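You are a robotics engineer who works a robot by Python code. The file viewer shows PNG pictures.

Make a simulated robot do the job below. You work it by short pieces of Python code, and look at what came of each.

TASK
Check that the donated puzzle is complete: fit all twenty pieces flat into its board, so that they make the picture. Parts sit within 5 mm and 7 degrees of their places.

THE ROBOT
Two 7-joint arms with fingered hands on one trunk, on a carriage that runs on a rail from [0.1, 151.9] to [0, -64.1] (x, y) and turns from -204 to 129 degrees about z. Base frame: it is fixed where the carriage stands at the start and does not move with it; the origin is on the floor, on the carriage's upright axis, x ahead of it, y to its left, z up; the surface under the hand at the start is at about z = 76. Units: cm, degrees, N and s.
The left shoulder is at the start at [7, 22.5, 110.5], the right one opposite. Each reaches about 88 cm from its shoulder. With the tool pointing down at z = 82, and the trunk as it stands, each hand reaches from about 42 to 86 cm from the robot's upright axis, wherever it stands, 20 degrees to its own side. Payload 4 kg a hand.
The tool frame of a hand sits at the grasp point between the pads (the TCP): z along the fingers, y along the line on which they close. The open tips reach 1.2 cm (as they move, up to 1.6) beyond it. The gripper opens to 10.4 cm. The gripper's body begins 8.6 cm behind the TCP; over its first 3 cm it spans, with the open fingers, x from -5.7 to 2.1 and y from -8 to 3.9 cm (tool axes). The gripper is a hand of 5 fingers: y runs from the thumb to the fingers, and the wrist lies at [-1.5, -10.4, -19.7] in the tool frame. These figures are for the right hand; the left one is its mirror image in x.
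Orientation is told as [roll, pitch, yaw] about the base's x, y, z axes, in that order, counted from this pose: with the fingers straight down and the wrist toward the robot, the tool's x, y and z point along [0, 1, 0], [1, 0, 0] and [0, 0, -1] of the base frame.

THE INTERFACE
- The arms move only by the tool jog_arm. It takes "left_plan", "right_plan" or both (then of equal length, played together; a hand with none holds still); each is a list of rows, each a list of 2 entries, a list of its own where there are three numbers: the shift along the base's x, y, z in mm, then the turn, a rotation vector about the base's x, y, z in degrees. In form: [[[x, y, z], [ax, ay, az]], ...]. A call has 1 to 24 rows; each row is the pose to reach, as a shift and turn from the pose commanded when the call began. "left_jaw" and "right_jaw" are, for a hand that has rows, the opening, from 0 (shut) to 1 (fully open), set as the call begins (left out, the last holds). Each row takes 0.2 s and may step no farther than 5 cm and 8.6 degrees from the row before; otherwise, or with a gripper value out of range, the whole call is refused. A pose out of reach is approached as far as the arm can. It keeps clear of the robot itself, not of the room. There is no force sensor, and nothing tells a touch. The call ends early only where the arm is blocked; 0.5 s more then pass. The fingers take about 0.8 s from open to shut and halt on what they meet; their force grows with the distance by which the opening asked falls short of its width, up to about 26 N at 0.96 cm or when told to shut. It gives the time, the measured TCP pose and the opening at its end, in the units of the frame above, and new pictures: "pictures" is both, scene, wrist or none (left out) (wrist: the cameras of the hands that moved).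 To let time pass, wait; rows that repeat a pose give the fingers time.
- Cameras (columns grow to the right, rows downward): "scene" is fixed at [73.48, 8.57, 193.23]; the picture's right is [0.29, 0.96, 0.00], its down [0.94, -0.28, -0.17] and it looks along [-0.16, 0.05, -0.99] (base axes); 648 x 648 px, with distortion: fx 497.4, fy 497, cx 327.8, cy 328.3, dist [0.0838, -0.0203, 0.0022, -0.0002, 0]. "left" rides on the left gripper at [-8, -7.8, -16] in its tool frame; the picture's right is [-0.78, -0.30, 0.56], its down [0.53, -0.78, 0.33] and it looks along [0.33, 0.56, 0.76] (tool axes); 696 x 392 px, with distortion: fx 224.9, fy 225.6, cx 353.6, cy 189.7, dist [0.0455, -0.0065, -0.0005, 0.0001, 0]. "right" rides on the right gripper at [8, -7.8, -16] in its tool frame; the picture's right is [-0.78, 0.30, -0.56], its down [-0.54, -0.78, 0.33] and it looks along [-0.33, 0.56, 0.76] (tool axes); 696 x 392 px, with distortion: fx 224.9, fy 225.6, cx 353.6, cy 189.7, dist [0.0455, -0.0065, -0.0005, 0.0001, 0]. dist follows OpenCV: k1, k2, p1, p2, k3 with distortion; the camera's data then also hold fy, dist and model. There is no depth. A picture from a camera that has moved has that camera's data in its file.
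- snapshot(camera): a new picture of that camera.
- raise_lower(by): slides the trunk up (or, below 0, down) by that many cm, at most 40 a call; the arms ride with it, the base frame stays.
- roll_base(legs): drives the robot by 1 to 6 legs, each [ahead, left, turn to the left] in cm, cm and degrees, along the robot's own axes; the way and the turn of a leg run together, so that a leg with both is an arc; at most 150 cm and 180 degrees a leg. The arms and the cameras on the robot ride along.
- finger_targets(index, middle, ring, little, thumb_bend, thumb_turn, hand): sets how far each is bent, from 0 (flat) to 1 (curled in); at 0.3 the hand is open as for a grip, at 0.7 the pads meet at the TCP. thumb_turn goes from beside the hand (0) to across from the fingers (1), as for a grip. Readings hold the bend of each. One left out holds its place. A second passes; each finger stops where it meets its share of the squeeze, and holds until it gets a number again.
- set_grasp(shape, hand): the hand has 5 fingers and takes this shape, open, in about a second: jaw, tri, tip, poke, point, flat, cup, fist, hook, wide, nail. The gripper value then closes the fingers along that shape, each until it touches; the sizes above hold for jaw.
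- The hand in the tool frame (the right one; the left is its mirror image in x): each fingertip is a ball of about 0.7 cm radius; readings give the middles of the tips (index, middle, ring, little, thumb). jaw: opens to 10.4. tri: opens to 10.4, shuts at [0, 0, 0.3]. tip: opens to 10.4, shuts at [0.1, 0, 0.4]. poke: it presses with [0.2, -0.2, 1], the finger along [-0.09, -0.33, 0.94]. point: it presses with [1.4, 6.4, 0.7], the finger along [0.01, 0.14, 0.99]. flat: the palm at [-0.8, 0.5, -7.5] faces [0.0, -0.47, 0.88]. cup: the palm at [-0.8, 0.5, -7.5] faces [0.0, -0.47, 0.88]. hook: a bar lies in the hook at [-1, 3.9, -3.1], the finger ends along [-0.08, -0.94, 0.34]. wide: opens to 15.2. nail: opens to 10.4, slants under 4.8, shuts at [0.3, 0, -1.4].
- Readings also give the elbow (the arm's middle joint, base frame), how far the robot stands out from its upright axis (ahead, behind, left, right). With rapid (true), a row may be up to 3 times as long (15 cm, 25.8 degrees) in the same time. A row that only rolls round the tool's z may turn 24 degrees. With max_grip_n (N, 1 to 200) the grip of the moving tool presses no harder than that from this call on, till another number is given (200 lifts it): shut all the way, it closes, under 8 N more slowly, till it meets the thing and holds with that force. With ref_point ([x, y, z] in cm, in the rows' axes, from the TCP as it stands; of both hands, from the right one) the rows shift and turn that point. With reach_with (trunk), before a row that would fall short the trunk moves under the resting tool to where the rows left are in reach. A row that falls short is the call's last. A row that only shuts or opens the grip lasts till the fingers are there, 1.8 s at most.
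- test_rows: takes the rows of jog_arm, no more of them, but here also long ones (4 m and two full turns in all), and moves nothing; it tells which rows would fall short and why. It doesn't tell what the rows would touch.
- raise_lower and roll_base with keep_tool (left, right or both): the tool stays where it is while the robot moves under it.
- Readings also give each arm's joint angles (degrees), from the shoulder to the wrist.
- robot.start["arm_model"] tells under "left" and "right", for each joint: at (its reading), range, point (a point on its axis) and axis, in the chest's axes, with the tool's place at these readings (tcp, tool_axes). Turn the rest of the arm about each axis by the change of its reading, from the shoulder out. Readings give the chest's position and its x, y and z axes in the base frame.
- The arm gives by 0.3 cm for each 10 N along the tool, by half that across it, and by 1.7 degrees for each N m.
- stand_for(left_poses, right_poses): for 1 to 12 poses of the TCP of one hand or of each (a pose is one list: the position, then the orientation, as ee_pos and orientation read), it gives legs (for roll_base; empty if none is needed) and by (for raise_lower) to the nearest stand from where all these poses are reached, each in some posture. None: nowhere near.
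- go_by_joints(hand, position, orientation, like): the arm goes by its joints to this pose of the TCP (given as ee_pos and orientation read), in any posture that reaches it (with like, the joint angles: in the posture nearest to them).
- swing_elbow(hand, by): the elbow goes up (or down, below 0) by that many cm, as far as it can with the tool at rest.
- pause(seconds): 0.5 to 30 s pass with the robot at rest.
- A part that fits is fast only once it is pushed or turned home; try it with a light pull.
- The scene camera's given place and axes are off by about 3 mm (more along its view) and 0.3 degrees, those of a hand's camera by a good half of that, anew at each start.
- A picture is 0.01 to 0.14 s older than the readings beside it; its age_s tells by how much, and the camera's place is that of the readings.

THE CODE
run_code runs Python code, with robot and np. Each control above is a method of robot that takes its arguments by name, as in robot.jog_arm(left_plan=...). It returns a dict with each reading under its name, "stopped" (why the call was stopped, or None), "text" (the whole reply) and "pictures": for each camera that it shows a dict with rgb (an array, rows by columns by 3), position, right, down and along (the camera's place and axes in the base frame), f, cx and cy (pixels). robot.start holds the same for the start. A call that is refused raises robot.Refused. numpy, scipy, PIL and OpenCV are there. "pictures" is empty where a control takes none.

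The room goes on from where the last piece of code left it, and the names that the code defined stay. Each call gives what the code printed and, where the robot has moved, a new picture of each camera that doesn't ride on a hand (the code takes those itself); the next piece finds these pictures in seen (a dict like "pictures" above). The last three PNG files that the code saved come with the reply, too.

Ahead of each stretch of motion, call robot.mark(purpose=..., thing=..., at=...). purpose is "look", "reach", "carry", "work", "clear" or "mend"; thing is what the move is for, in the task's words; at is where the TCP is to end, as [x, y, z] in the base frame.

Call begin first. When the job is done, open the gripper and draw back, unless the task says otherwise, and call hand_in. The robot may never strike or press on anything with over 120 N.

Request:
begin()

```text
The code runs in /workdir/runs/start0.
time_s: 0.0
left_ee_pos: [54.36, 20.14, 107.71]
left_orientation: [0.1, 0.0, 0.0]
left_gripper_width: 10.39
left_shape: jaw
left_bend: [0.3, 0.3, 0.3, 0.3, 0.3, 0.97]
left_fingertips: [[-0.67, 5.76, 0.28], [1.18, 5.94, 0.42], [2.83, 5.98, -0.02], [4.4, 5.71, -1.88], [-0.05, -5.82, 0.23]]
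left_joint angles: [74.3, 36.6, -36.1, 111.1, 54.9, -115.2, 46.5]
left_elbow: [34.49, 41.68, 104.45]
right_ee_pos: [56.23, -27.16, 106.59]
right_orientation: [0.0, 0.0, 0.0]
right_gripper_width: 10.36
right_shape: jaw
right_bend: [0.3, 0.3, 0.3, 0.3, 0.3, 0.97]
right_fingertips: [[0.56, 5.74, 0.29], [-1.03, 5.83, 0.4], [-2.81, 5.82, -0.03], [-4.24, 5.74, -1.86], [0.02, -5.91, 0.2]]
right_joint angles: [80.8, 53.3, -48.9, 107.4, -114.2, 98.4, -137.5]
right_elbow: [28.4, -49.14, 108.44]
trunk travel left (down, up): [-60.0, 34.0]
robot x, y, heading: [-0.57, -0.35, -0.1]
stands out: [63.9, 22.8, 173.9, 86.1]
chest position: [0.02, 0.03, 110.56]
chest axes: [[1.0, 0.0, 0.0], [0.0, 1.0, 0.0], [0.0, 0.0, 1.0]]
at 0 s; pictures: scene
```

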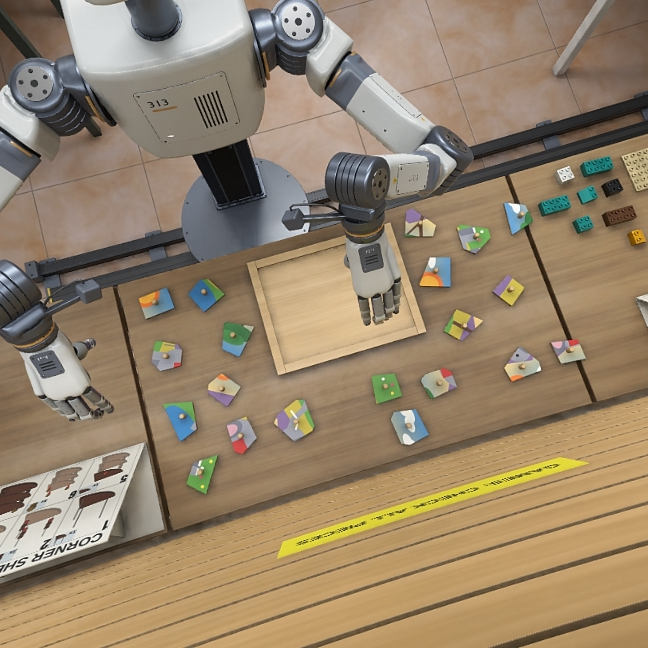

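```python
import numpy as np, cv2, pickle
from PIL import Image
print(robot.start.keys())
s=robot.snapshot(camera='scene')
print(s.keys())
for k,v in s['pictures'].items():
    print(k,{a:(b if a!='rgb' else b.shape) for a,b in v.items()})
sc=s['pictures']['scene']
Image.fromarray(sc['rgb']).resize((1944,1944),Image.LANCZOS).crop((330,520,1944,1650)).save('sc.png')
L=robot.snapshot(camera='left')['pictures']['left']
R=robot.snapshot(camera='right')['pictures']['right']
Image.fromarray(L['rgb']).resize((1392,784),Image.LANCZOS).save('L.png')
Image.fromarray(R['rgb']).resize((1392,784),Image.LANCZOS).save('R.png')
print({a:b for a,b in L.items() if a!='rgb'})
print(robot.start['arm_model'])
```

```text
dict_keys(['stopped', 'text', 'time_s', 'left_ee_pos', 'left_orientation', 'left_gripper_width', 'left_shape', 'left_bend', 'left_fingertips', 'left_joint angles', 'left_elbow', 'right_ee_pos', 'right_orientation', 'right_gripper_width', 'right_shape', 'right_bend', 'right_fingertips', 'right_joint angles', 'right_elbow', 'trunk travel left (down, up)', 'robot x, y, heading', 'stands out', 'chest position', 'chest axes', 'pictures', 'arm_model'])
dict_keys(['stopped', 'text', 'taken', 'pictures'])
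scene {'position': array([ 73.48,   8.57, 193.23]), 'right': array([0.2855, 0.9584, 0.    ]), 'down': array([ 0.9446, -0.2814, -0.169 ]), 'along': array([-0.162 ,  0.0483, -0.9856]), 'f': 497.4, 'cx': 327.8, 'cy': 328.3, 'fy': 497.0, 'dist': array([ 0.0838, -0.0203,  0.0022, -0.0002,  0.    ]), 'model': 'radial', 'age_s': 0.077, 'rgb': (648, 648, 3)}
{'position': array([ 46.63,  12.04, 123.6 ]), 'right': array([-0.2962, -0.7758, -0.557 ]), 'down': array([-0.7766,  0.5352, -0.3324]), 'along': array([ 0.556 ,  0.3341, -0.7611]), 'f': 224.9, 'cx': 353.6, 'cy': 189.7, 'fy': 225.6, 'dist': array([ 0.0455, -0.0065, -0.0005,  0.0001,  0.    ]), 'model': 'radial', 'age_s': 0.048}
{'left': {'at': [74.32, 36.62, -36.15, 111.07, 54.92, -115.17, 46.48], 'range': [[-66.0, 170.0], [-23.0, 147.0], [-147.0, 147.0], [2.0, 144.0], [-164.0, 164.0], [-115.0, 115.0], [-172.0, 172.0]], 'point': [[7.0, 15.5, 0.0], [7.0, 22.5, 0.0], [14.88, 28.58, -2.21], [34.39, 41.83, -6.01], [38.71, 35.89, 1.39], [43.97, 21.6, 16.95], [47.28, 21.61, 12.55]], 'axis': [[0.0, -1.0, 0.0], [0.2703, 0.0, 0.9628], [-0.7727, -0.5965, 0.2169], [0.3043, -0.6481, -0.6981], [-0.2419, 0.6563, -0.7147], [-0.5791, -0.6887, -0.4364], [-0.6018, 0.0, 0.7987]], 'slides': [False, False, False, False, False, False, False], 'tcp': [54.41, 20.11, -2.78], 'tool_axes': [[0.0, 1.0, 0.0], [1.0, 0.0, 0.0], [0.0, 0.0, -1.0]]}, 'right': {'at': [80.78, 53.28, -48.87, 107.35, -114.24, 98.44, -137.47], 'range': [[-66.0, 170.0], [-23.0, 147.0], [-147.0, 147.0], [2.0, 144.0], [-164.0, 164.0], [-115.0, 115.0], [-172.0, 172.0]], 'point': [[7.0, -15.5, 0.0], [7.0, -22.5, 0.0], [13.02, -30.68, -0.98], [28.47, -48.85, -2.15], [35.07, -43.26, 3.69], [45.8, -28.71, 15.78], [49.11, -28.7, 11.39]], 'axis': [[0.0, -1.0, 0.0], [-0.1602, 0.0, -0.9871], [0.5902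, -0.8015, -0.0958], [-0.3997, -0.3933, 0.828], [0.4934, 0.669, 0.5559], [-0.5404, 0.7366, -0.4068], [0.6018, 0.0005, -0.7986]], 'slides': [False, False, False, False, False, False, False], 'tcp': [56.25, -27.2, -3.94], 'tool_axes': [[-0.0007, 1.0, 0.0001], [1.0, 0.0007, 0.0], [0.0, 0.0001, -1.0]]}}
at 0 s; pictures: sc.png, L.png, R.png
```

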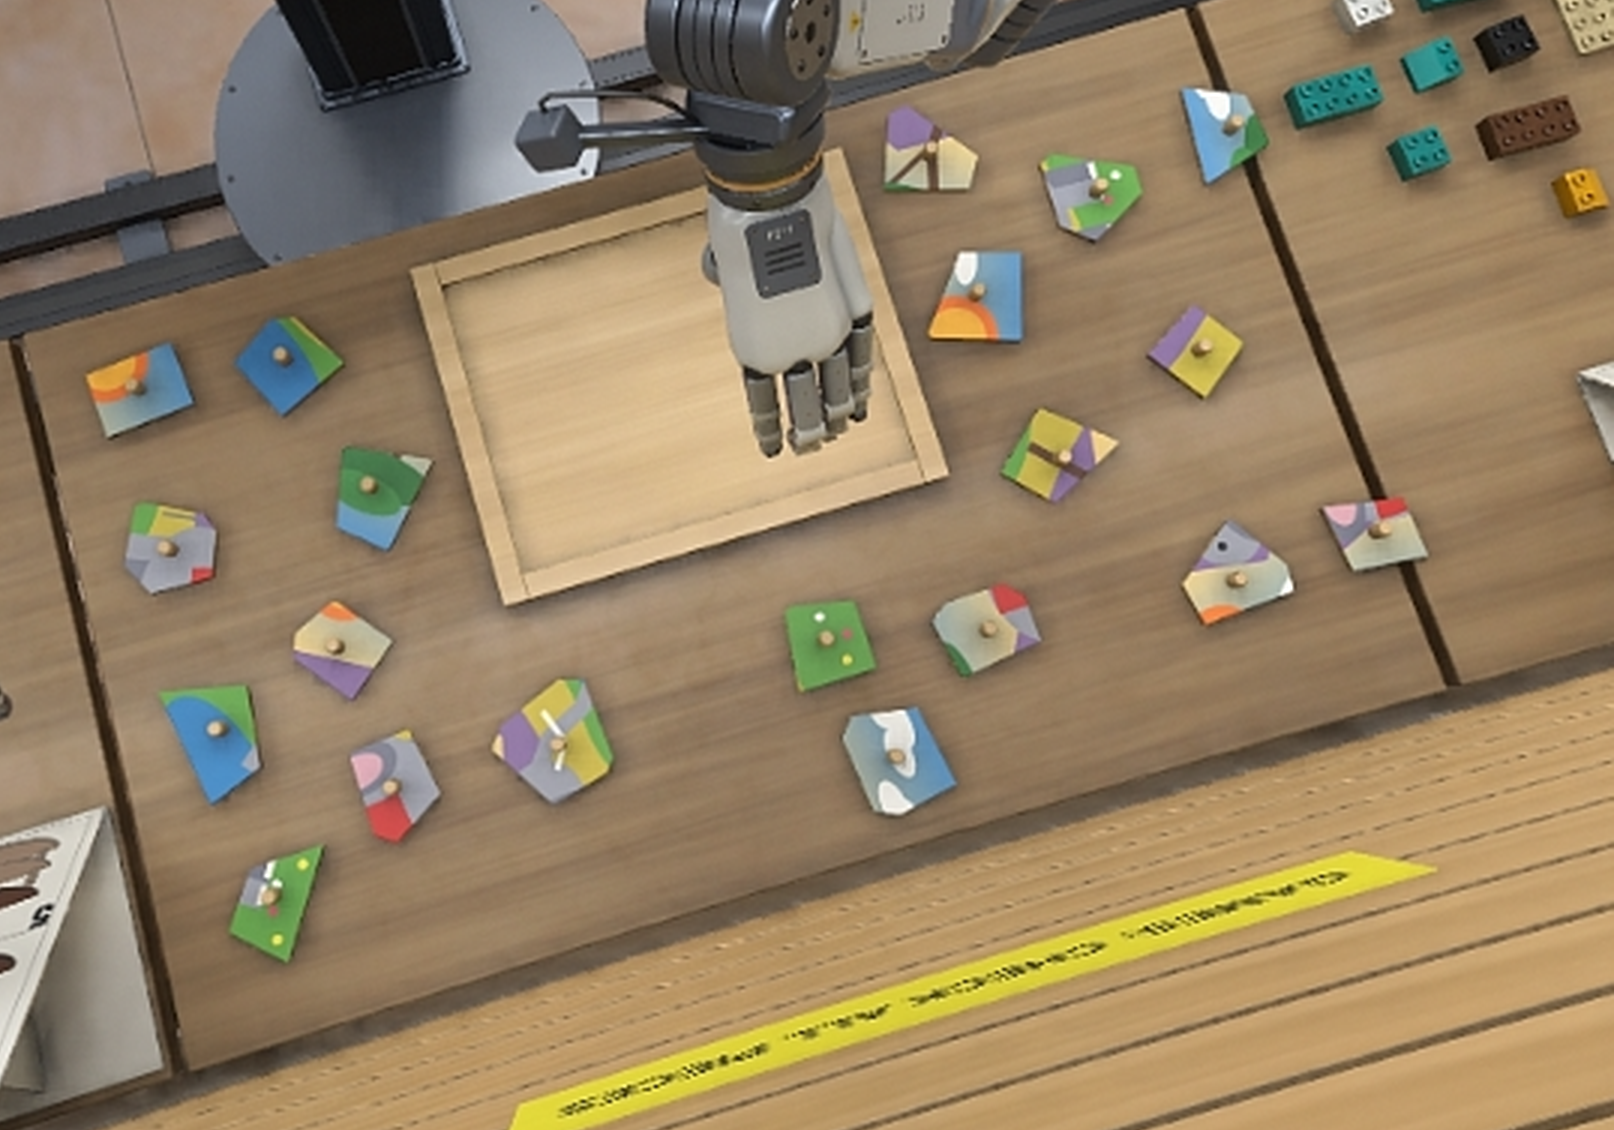

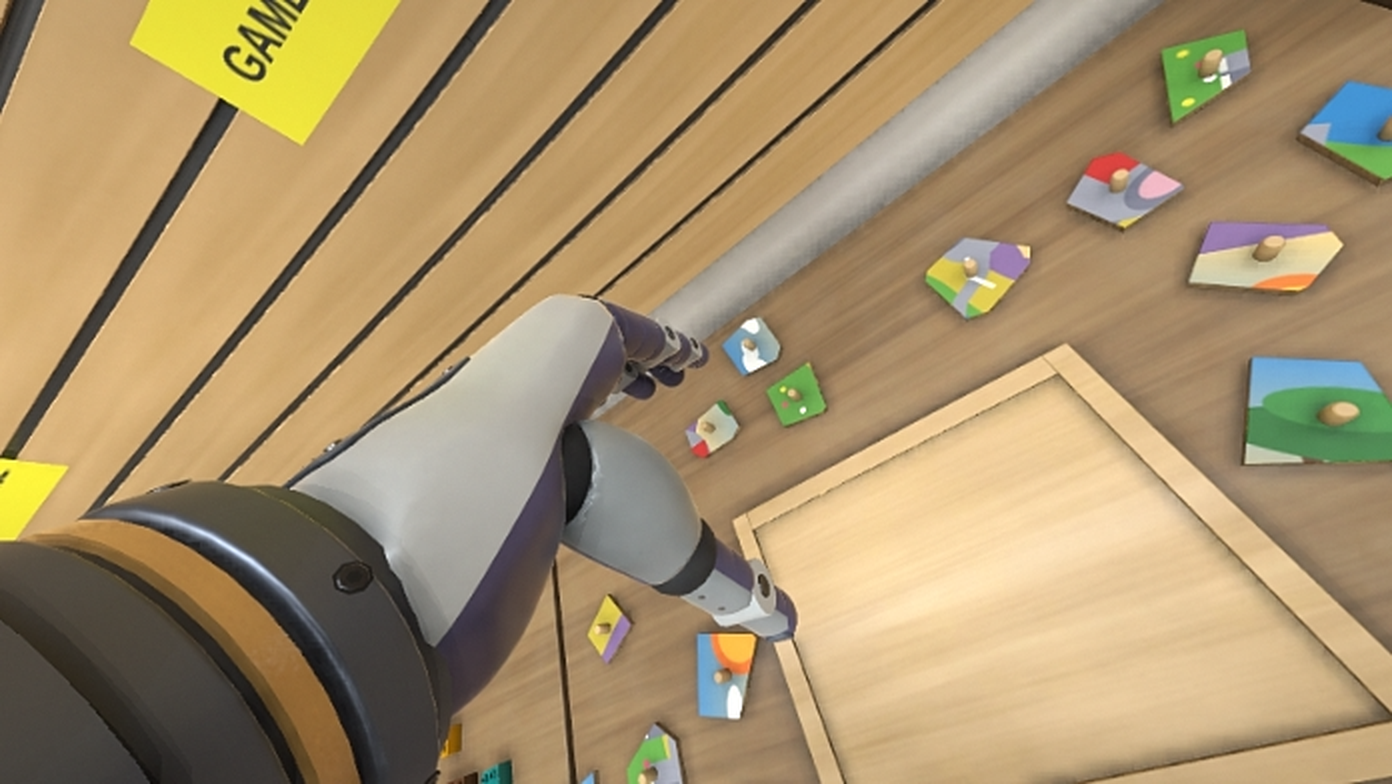

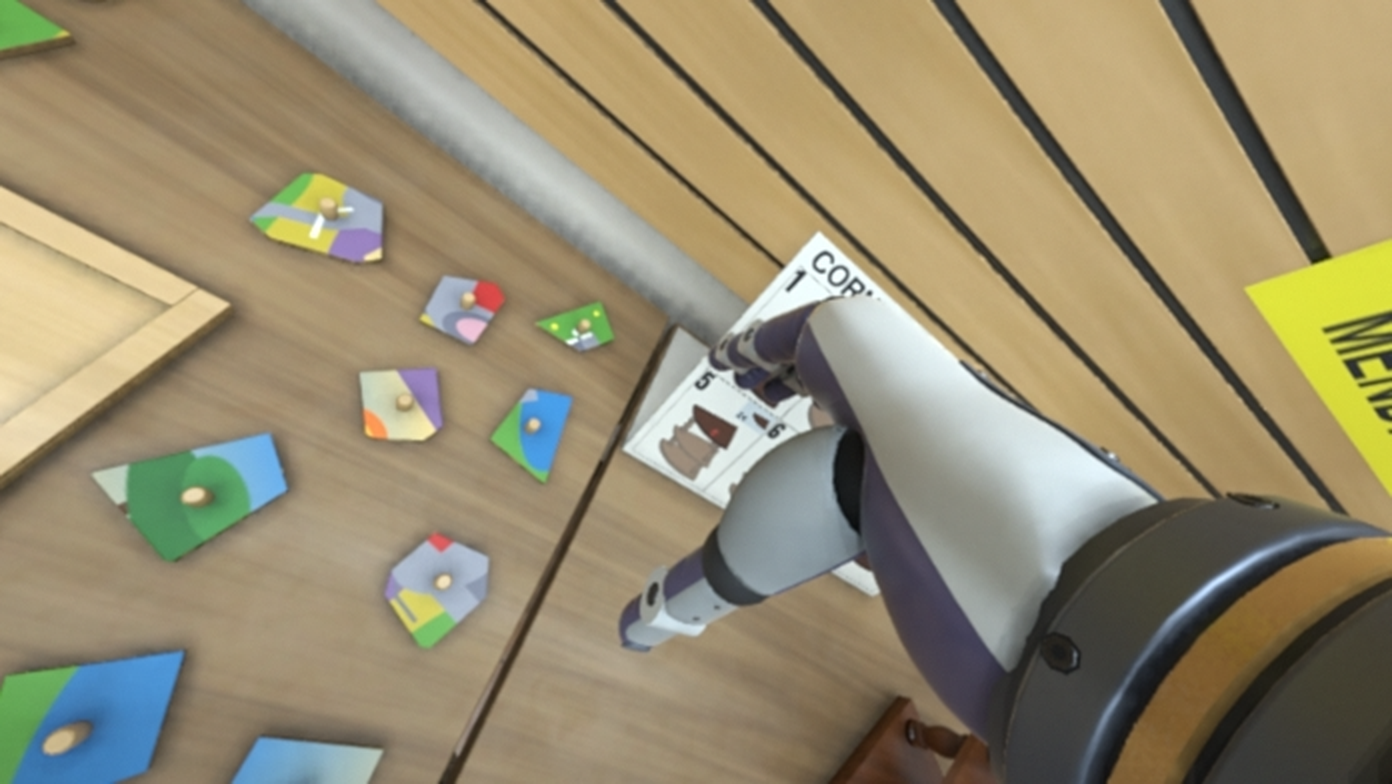

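```python
def camR(c):
    R=np.array([c['right'],c['down'],c['along']],float)
    U,S,Vt=np.linalg.svd(R); return U@Vt
def proj(c,P):
    P=np.asarray(P,float); sh=P.shape[:-1]
    Q=(P.reshape(-1,3)-c['position'])@camR(c).T
    x=Q[:,0]/Q[:,2]; y=Q[:,1]/Q[:,2]
    k1,k2,p1,p2,k3=c['dist']; r2=x*x+y*y
    d=1+k1*r2+k2*r2**2+k3*r2**3
    xd=x*d+2*p1*x*y+p2*(r2+2*x*x); yd=y*d+p1*(r2+2*y*y)+2*p2*x*y
    uv=np.stack([c['f']*xd+c['cx'],c['fy']*yd+c['cy']],-1)
    uv[(Q[:,2]<=0)|(r2>5)]=-1e4
    return uv.reshape(sh+(2,))
def ray(c,uv):
    uv=np.asarray(uv,float).reshape(-1,1,2)
    K=np.array([[c['f'],0,c['cx']],[0,c['fy'],c['cy']],[0,0,1]])
    n=cv2.undistortPointsIter(uv,K,np.array(c['dist']),None,None,(3,50,1e-9)).reshape(-1,2)
    return np.c_[n,np.ones(len(n))]@camR(c)
def back(c,uv,z):
    d=ray(c,uv); t=(z-c['position'][2])/d[:,2]
    return c['position']+d*t[:,None]
def ortho(c,z,x0,x1,y0,y1,s,interp=cv2.INTER_CUBIC):
    # as seen by the robot: up = +x, left = +y
    xs=x1-(np.arange(int(round((x1-x0)*s)))+.5)/s; ys=y1-(np.arange(int(round((y1-y0)*s)))+.5)/s
    X,Y=np.meshgrid(xs,ys,indexing='ij')
    uv=proj(c,np.stack([X,Y,np.full_like(X,z)],-1)).astype(np.float32)
    return cv2.remap(c['rgb'],uv[...,0],uv[...,1],interp)
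def grid(im,x0,x1,y0,y1,s,step=5):
    im=im.copy()
    for x in np.arange(np.ceil(x0/step)*step,x1,step):
        r=int((x1-x)*s); cv2.line(im,(0,r),(12,r),(255,255,255),1); cv2.putText(im,'%g'%x,(14,r+4),0,.45,(255,255,255),1)
    for y in np.arange(np.ceil(y0/step)*step,y1,step):
        r=int((y1-y)*s); cv2.line(im,(r,0),(r,12),(255,255,255),1); cv2.putText(im,'%g'%y,(r-8,26),0,.45,(255,255,255),1)
    return im
def save(im,n): Image.fromarray(im).save(n)
sc0=sc;L0=L;R0=R
B=(15,90,-45,80)
for c,n in((sc0,'o1.png'),(L0,'o2.png'),(R0,'o3.png')):
    save(grid(ortho(c,76.8,*B,14),*B,14),n)
s2=robot.snapshot(camera='scene')['pictures']['scene']
print(np.abs(s2['rgb'].astype(int)-sc0['rgb']).mean())
```

```text
0.8001360628461108
at 0 s; pictures: o1.png, o2.png, o3.png
```

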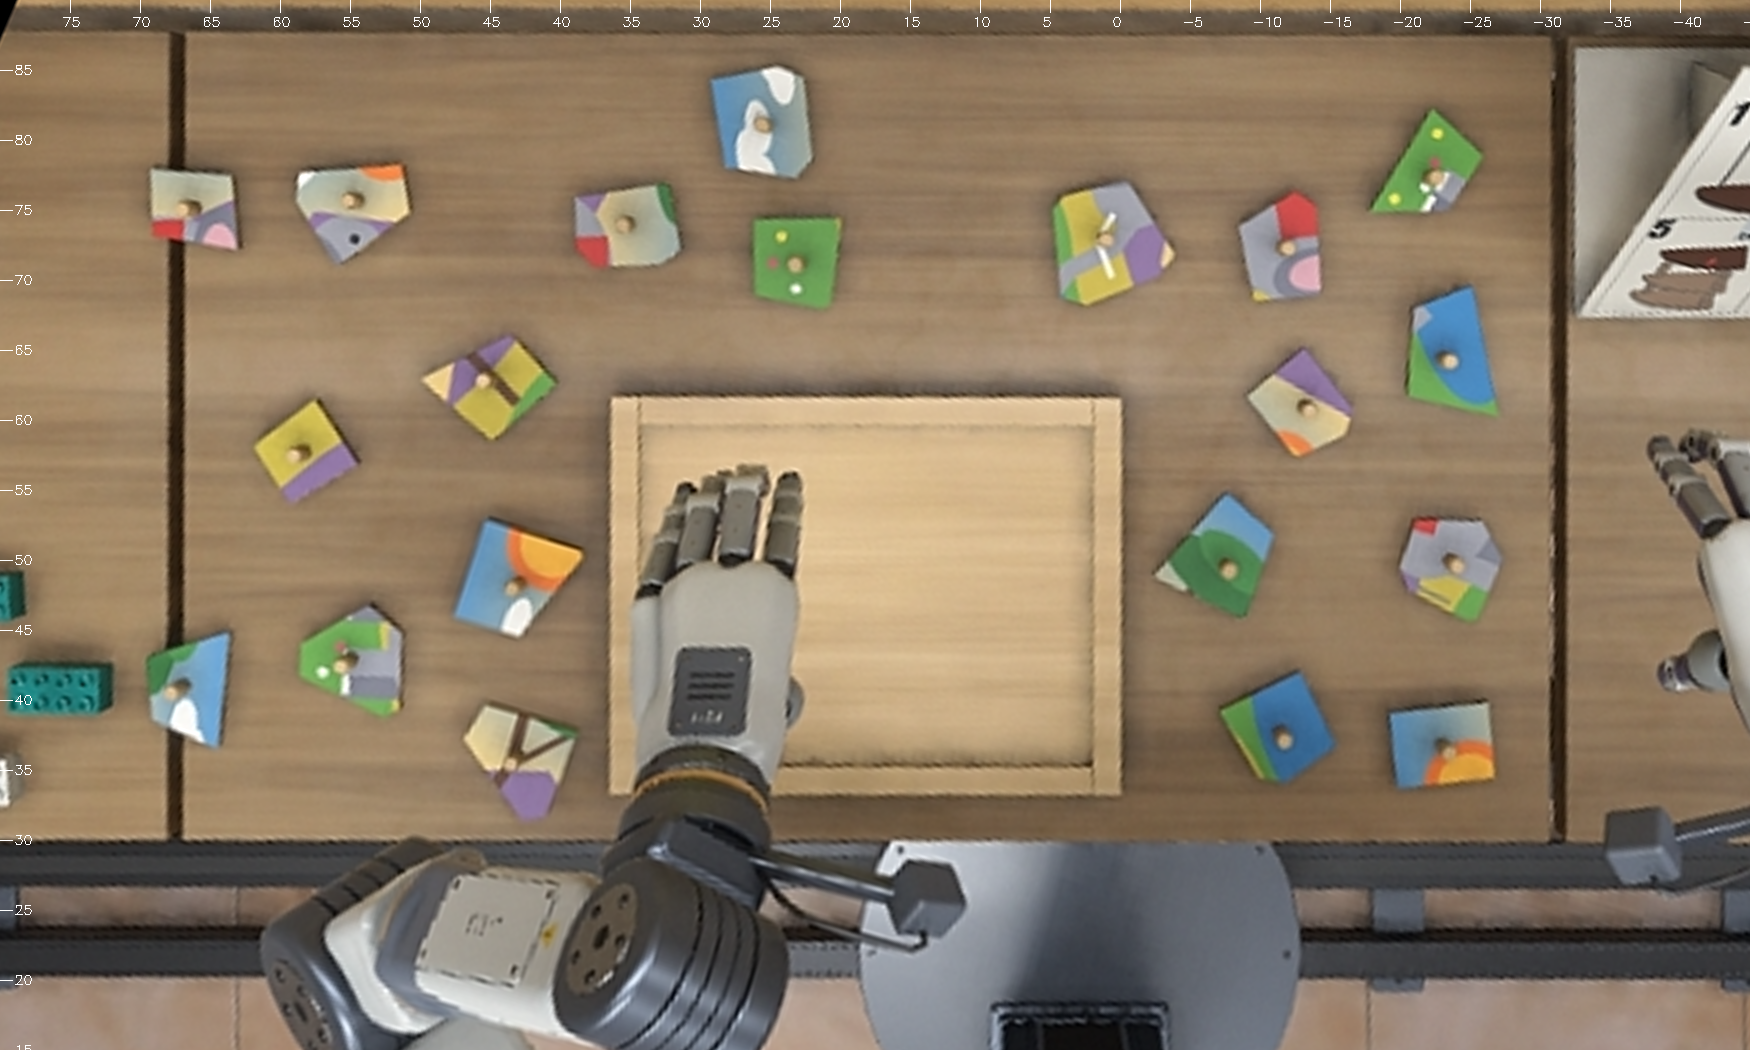

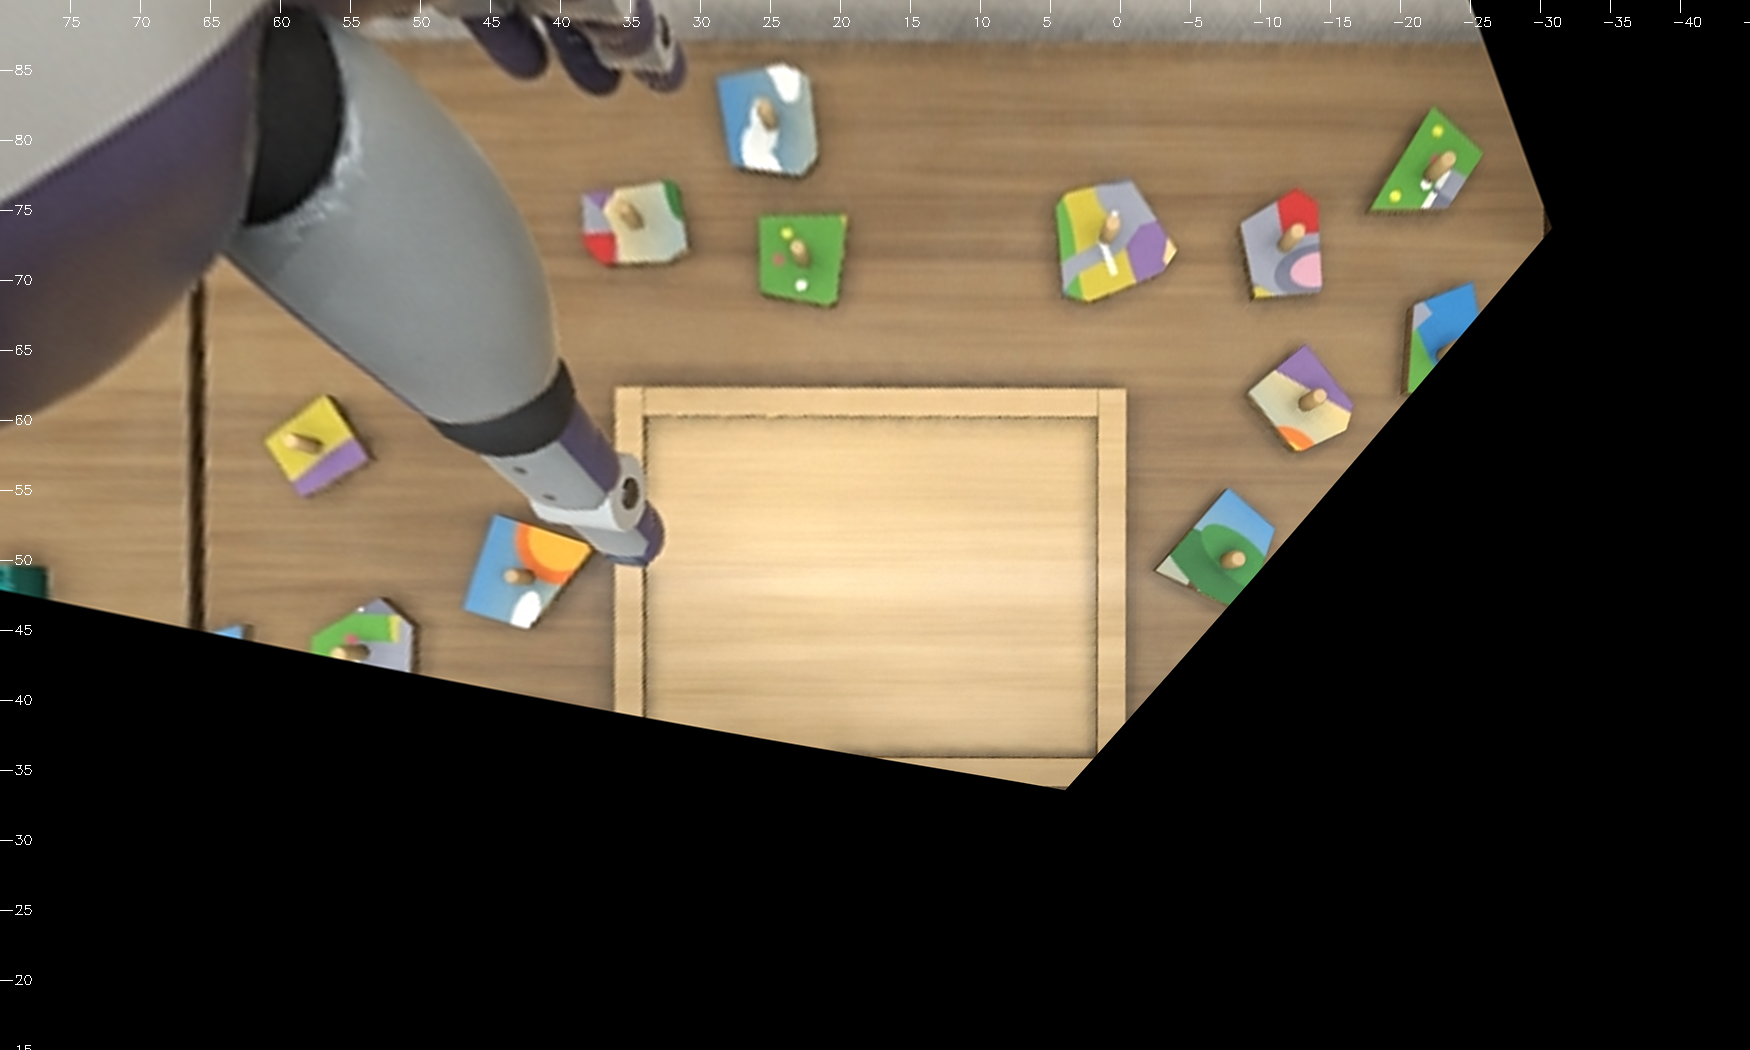

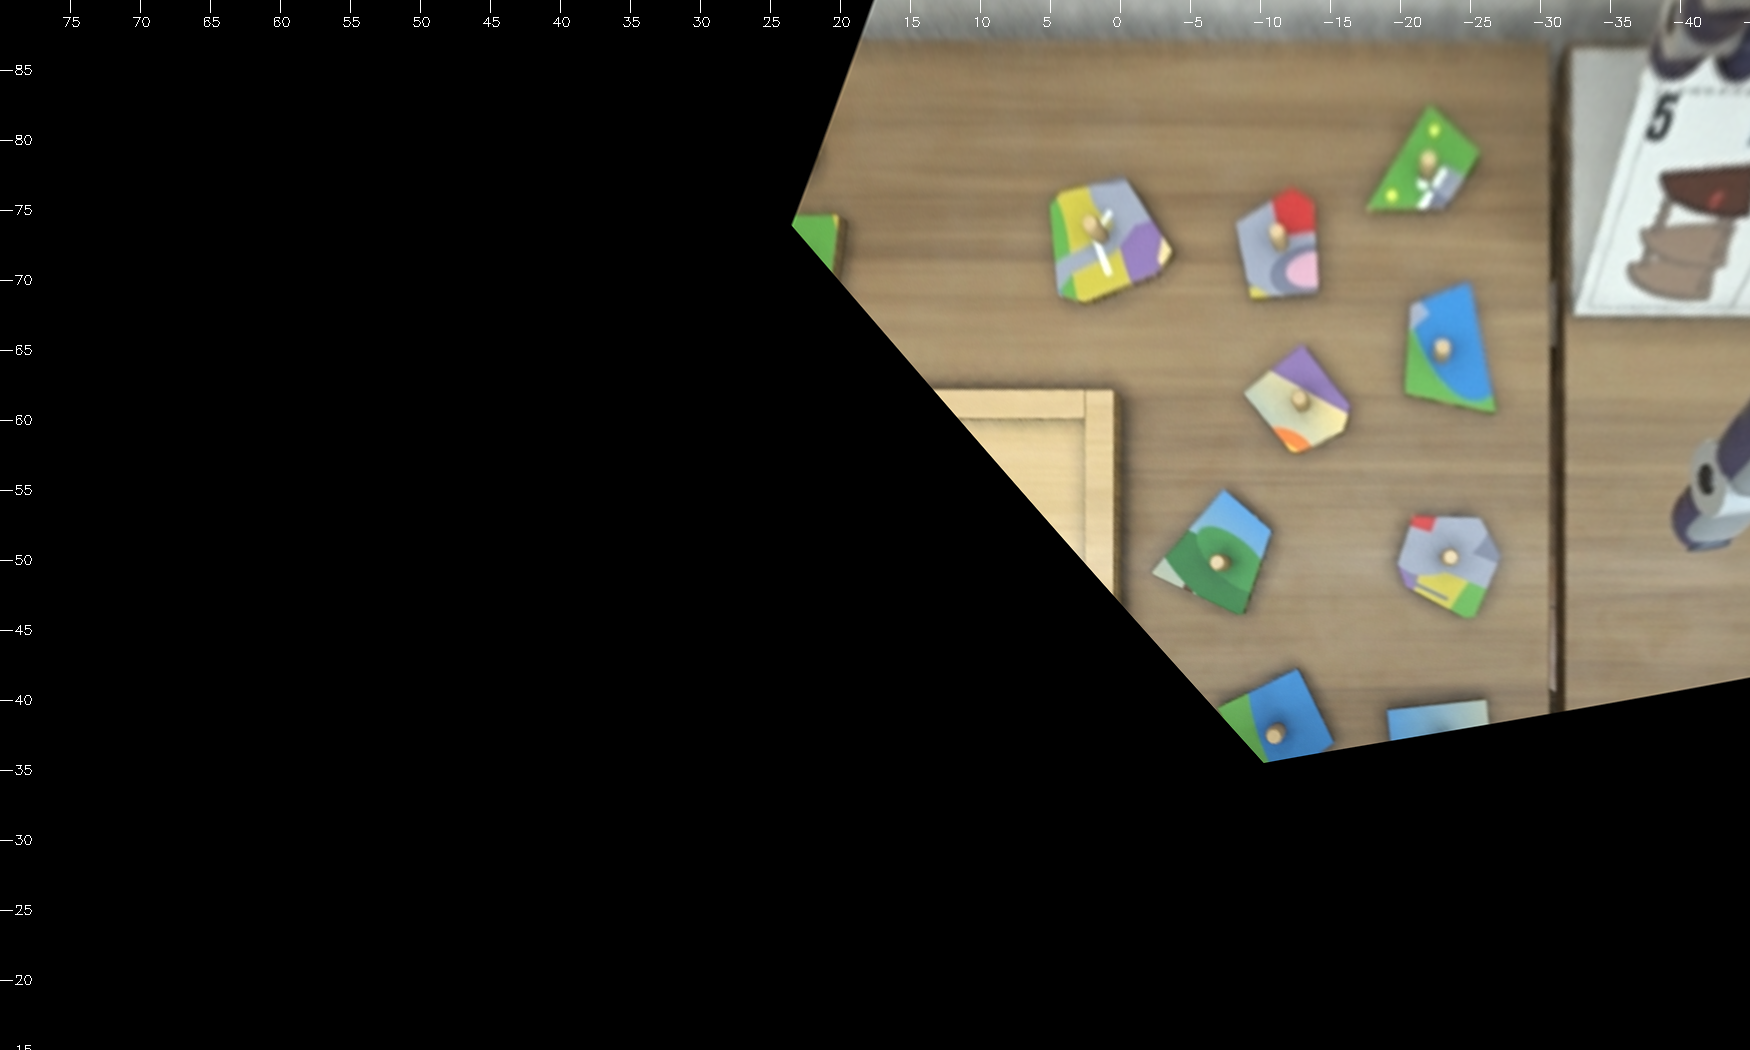

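```python
def avgsnap(cam,n=8):
    cs=[robot.snapshot(camera=cam)['pictures'][cam] for _ in range(n)]
    c=dict(cs[0]); c['f32']=np.mean([k['rgb'] for k in cs],0).astype(np.float32); c['rgb']=np.clip(c['f32']+.5,0,255).astype(np.uint8); return c
sc0=avgsnap('scene',16); L0=avgsnap('left',8); R0=avgsnap('right',8)
px=[(188,208),(352,200),(625,224),(763,124),(796,264),(1105,238),(1287,247),(1436,177),(1448,360),(1306,407),(1228,568),(1455,563),(1284,737),(1445,750),(483,381),(297,453),(515,586),(345,663),(177,691),(512,765)]
K0=np.array([[90-v/14,80-u/14] for u,v in px]); print(K0.round(1))
def tiles(c,ids,z=76.8,h=6,s=40,cen=None):
    out=[]
    for i in ids:
        x,y=(K0[i] if cen is None else cen[i])
        t=ortho(c,z,x-h,x+h,y-h,y+h,s)
        for k in range(0,int(2*h*s),s):
            cv2.line(t,(k,0),(k,6),(255,255,255),1); cv2.line(t,(0,k),(6,k),(255,255,255),1)
        cv2.putText(t,str(i),(12,35),0,1,(255,255,255),2)
        out.append(t)
    return out
def mosaic(ts,n):
    ts=list(ts)
    while len(ts)%n: ts.append(np.zeros_like(ts[0]))
    return np.vstack([np.hstack(ts[i:i+n]) for i in range(0,len(ts),n)])
save(mosaic(tiles(sc0,range(0,8)),4),'a.png')
save(mosaic(tiles(sc0,range(8,16)),4),'b.png')
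save(mosaic(tiles(sc0,range(16,20)),4),'c.png')
```

```text
[[ 75.1  66.6]
 [ 75.7  54.9]
 [ 74.   35.4]
 [ 81.1  25.5]
 [ 71.1  23.1]
 [ 73.    1.1]
 [ 72.4 -11.9]
 [ 77.4 -22.6]
 [ 64.3 -23.4]
 [ 60.9 -13.3]
 [ 49.4  -7.7]
 [ 49.8 -23.9]
 [ 37.4 -11.7]
 [ 36.4 -23.2]
 [ 62.8  45.5]
 [ 57.6  58.8]
 [ 48.1  43.2]
 [ 42.6  55.4]
 [ 40.6  67.4]
 [ 35.4  43.4]]
at 0 s; pictures: a.png, b.png, c.png
```

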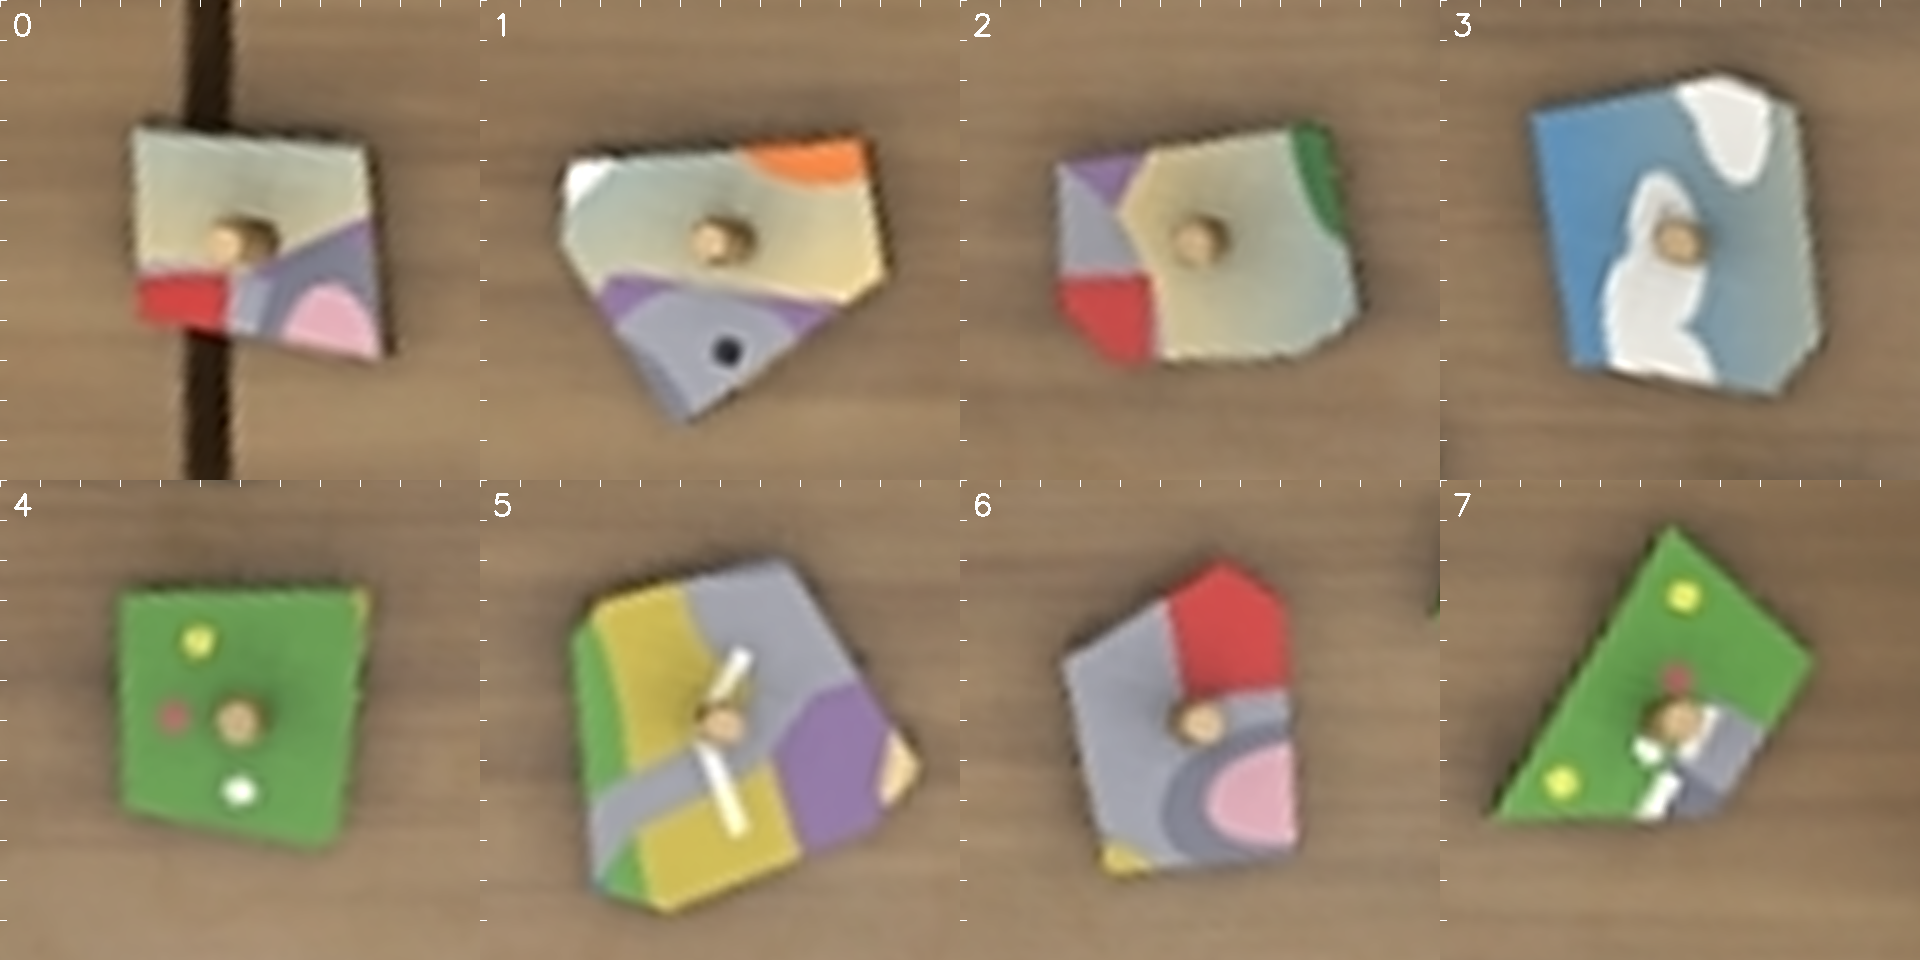

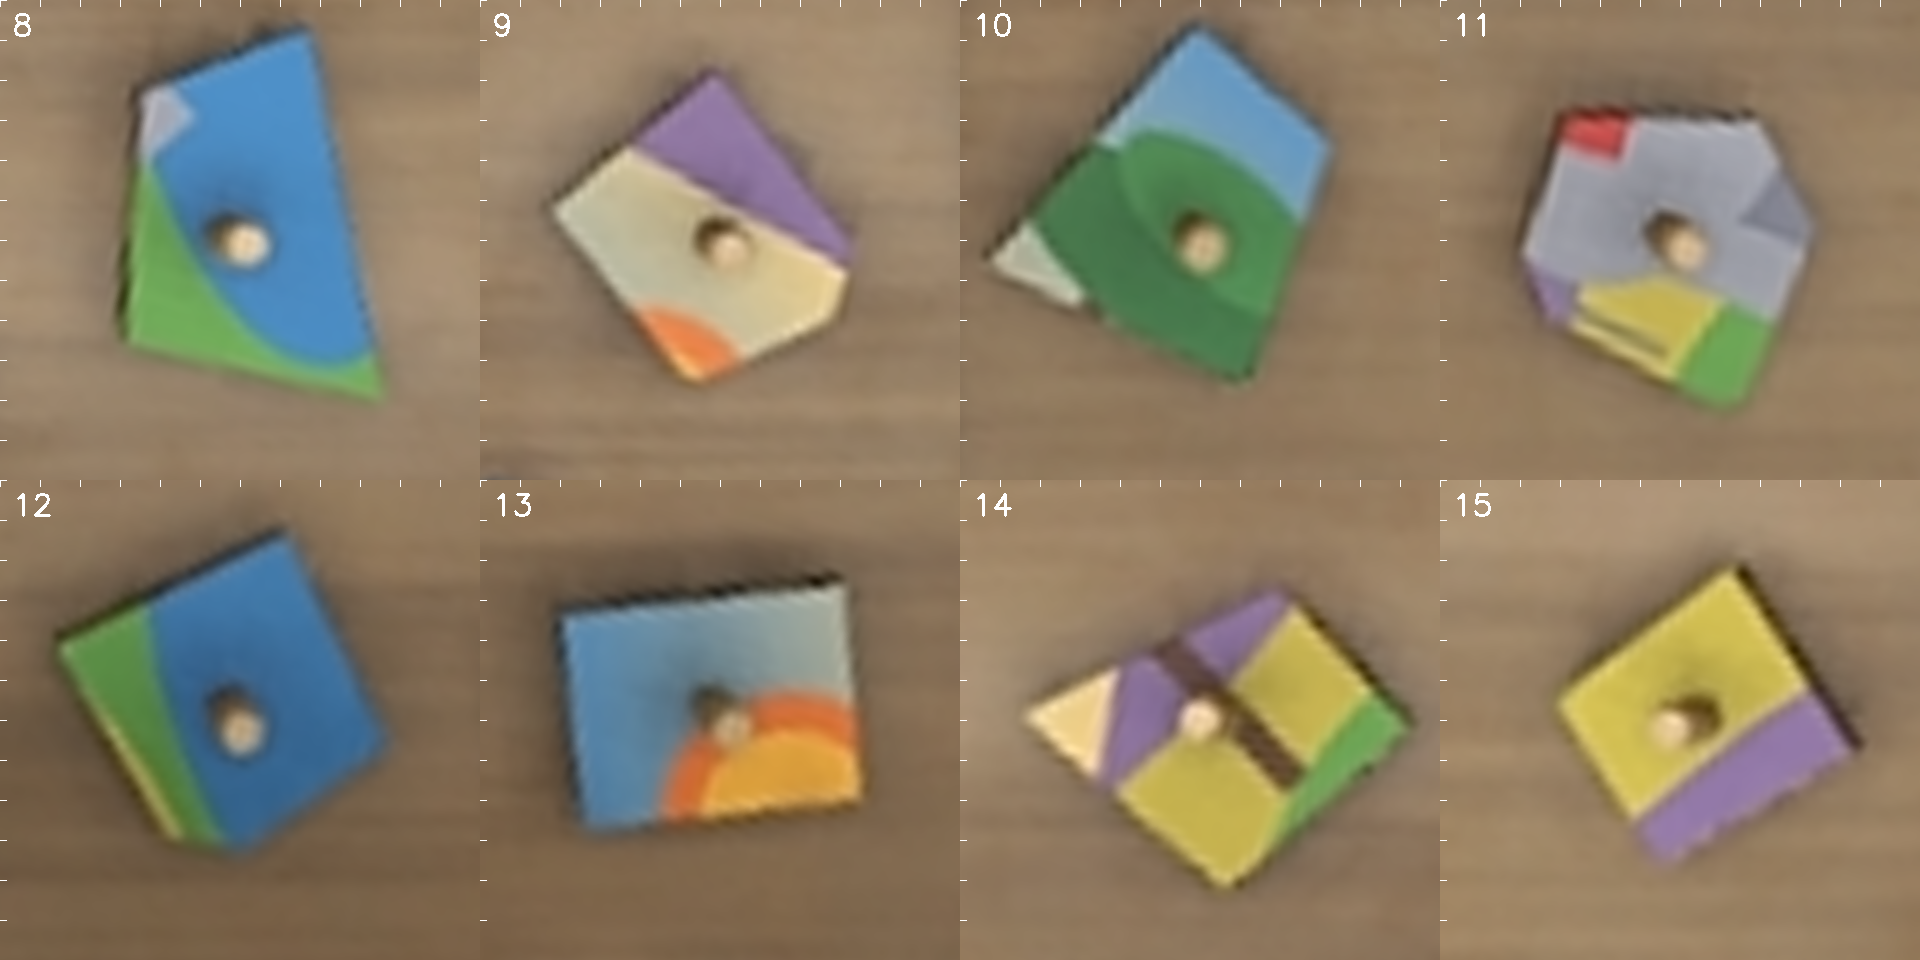

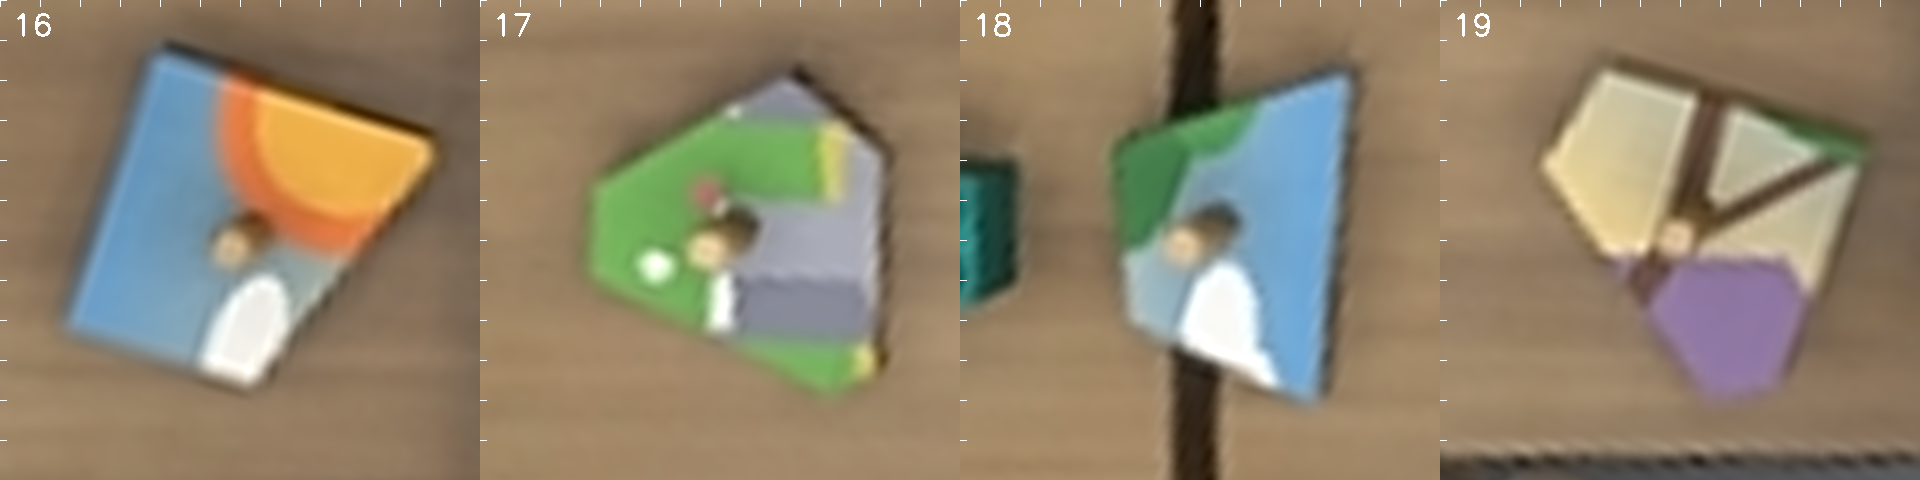

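```python
raw={0:[(133,128),(364,149),(381,360),(139,318)],
1:[(568,162),(862,138),(885,277),(685,424),(561,240)],
2:[(1058,163),(1320,124),(1358,315),(1305,354),(1118,366),(1060,312)],
3:[(1531,117),(1722,74),(1795,108),(1820,340),(1775,394),(1574,363)],
4:[(118,596),(370,590),(334,850),(124,806)],
5:[(597,603),(782,560),(920,768),(880,822),(668,911),(594,886),(573,636)],
6:[(1063,661),(1222,560),(1284,602),(1297,850),(1108,875)],
7:[(1671,526),(1814,659),(1712,818),(1491,822)],
8:[(143,96),(310,28),(384,401),(127,342)],
9:[(553,209),(716,70),(855,245),(836,318),(690,386)],
10:[(1198,26),(1332,146),(1248,383),(990,263)],
11:[(1565,117),(1757,121),(1813,225),(1735,413),(1550,318),(1524,255)],
12:[(60,648),(287,536),(386,744),(243,853),(175,838)],
13:[(562,618),(843,586),(862,798),(586,830)],
14:[(1024,716),(1280,588),(1409,727),(1226,888)],
15:[(1557,705),(1731,568),(1850,752),(1664,866)],
16:[(158,52),(440,146),(250,387),(66,326)],
17:[(790,78),(882,155),(872,372),(830,396),(588,272),(594,188)],
18:[(1113,148),(1348,72),(1316,404),(1128,318)],
19:[(1604,70),(1868,144),(1778,388),(1712,402),(1541,163)]}
P0={}
for i,v in raw.items():
    v=np.array(v,float)%480
    P0[i]=np.c_[K0[i,0]+6-v[:,1]/40,K0[i,1]+6-v[:,0]/40]
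def area_cen(p):
    q=np.roll(p,-1,0); cr=p[:,0]*q[:,1]-q[:,0]*p[:,1]; A=cr.sum()/2
    return A,((p+q)*cr[:,None]).sum(0)/(6*A)
tot=0
for i,p in P0.items():
    A,c=area_cen(p); tot+=abs(A)
    e=np.roll(p,-1,0)-p; l=np.linalg.norm(e,axis=1); a=np.degrees(np.arctan2(e[:,1],e[:,0]))
    print(i,'A%.1f'%A,c.round(2),'len',l.round(1),'ang',(180-((np.roll(a,1)-a)%360)).round(0))
print(tot, sum(np.linalg.norm(np.roll(p,-1,0)-p,axis=1).sum() for p in P0.values()))
save(cv2.resize(cv2.rotate(sc0['rgb'][430:580,250:620],cv2.ROTATE_180),None,fx=4,fy=4,interpolation=cv2.INTER_CUBIC),'a.png')
```

```text
0 A-29.4 [75.15 66.17] len [5.8 5.3 6.1 4.8] ang [ 83. 100.  76. 102.]
1 A-38.1 [75.36 54.78] len [7.4 3.5 6.2 5.5 2. ] ang [100.  95. 117.  88. 141.]
2 A-37.0 [73.76 35.24] len [6.6 4.9 1.6 4.7 2.  3.7] ang [ 98.  93. 115. 147. 133. 134.]
3 A-45.3 [81.3  25.44] len [4.9 2.  5.8 1.8 5.1 6.2] ang [ 93. 142. 121. 134. 121. 109.]
4 A-34.1 [71.45 23.12] len [6.3 6.6 5.4 5.3] ang [ 90.  81.  86. 103.]
5 A-52.4 [72.6   0.98] len [4.7 6.2 1.7 5.7 2.  6.3 1. ] ang [139. 110. 110. 149. 139. 113. 139.]
6 A-34.4 [ 72.17 -11.67] len [4.7 1.9 6.2 4.8 5.5] ang [111. 113. 127.  95.  94.]
7 A-31.6 [ 77.8  -22.16] len [4.9 4.7 5.5 8.7] ang [ 78. 100. 124.  58.]
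8 A-41.1 [ 64.63 -23.66] len [4.5 9.5 6.6 6.2] ang [116.  79.  66.  99.]
9 A-33.0 [ 61.04 -13.08] len [5.4 5.6 1.9 4.  5.6] ang [ 93.  88. 127. 130. 103.]
10 A-40.0 [50.15 -7.28] len [4.5 6.3 7.1 7.9] ang [ 89. 112.  85.  74.]
11 A-37.4 [ 49.67 -23.66] len [4.8 3.  5.1 5.2 1.7 3.6] ang [105. 119. 129.  85. 140. 141.]
12 A-37.1 [ 37.87 -11.47] len [6.3 5.8 4.5 1.7 5.6] ang [ 85.  89. 102. 130. 134.]
13 A-37.3 [ 36.74 -23.04] len [7.1 5.3 6.9 5.3] ang [90. 89. 91. 90.]
14 A-36.3 [62.48 44.81] len [7.2 4.7 6.1 6.6] ang [ 67. 106.  88.  98.]
15 A-28.3 [57.61 58.23] len [5.5 5.5 5.5 4.8] ang [95. 85. 89. 92.]
16 A-44.3 [48.68 43.38] len [7.4 7.7 4.8 7.2] ang [ 90.  70. 110.  90.]
17 A-38.4 [42.75 54.46] len [3.  5.4 1.2 6.8 2.1 5.6] ang [111. 127. 122. 123. 113. 123.]
18 A-33.2 [40.85 66.41] len [6.2 8.3 5.2 4.3] ang [103.  67.  71. 120.]
19 A-39.2 [35.87 42.73] len [6.9 6.5 1.7 7.3 2.8] ang [108.  85. 122. 114. 110.]
747.9331249999999 487.1990276255262
at 0 s; pictures: a.png
```

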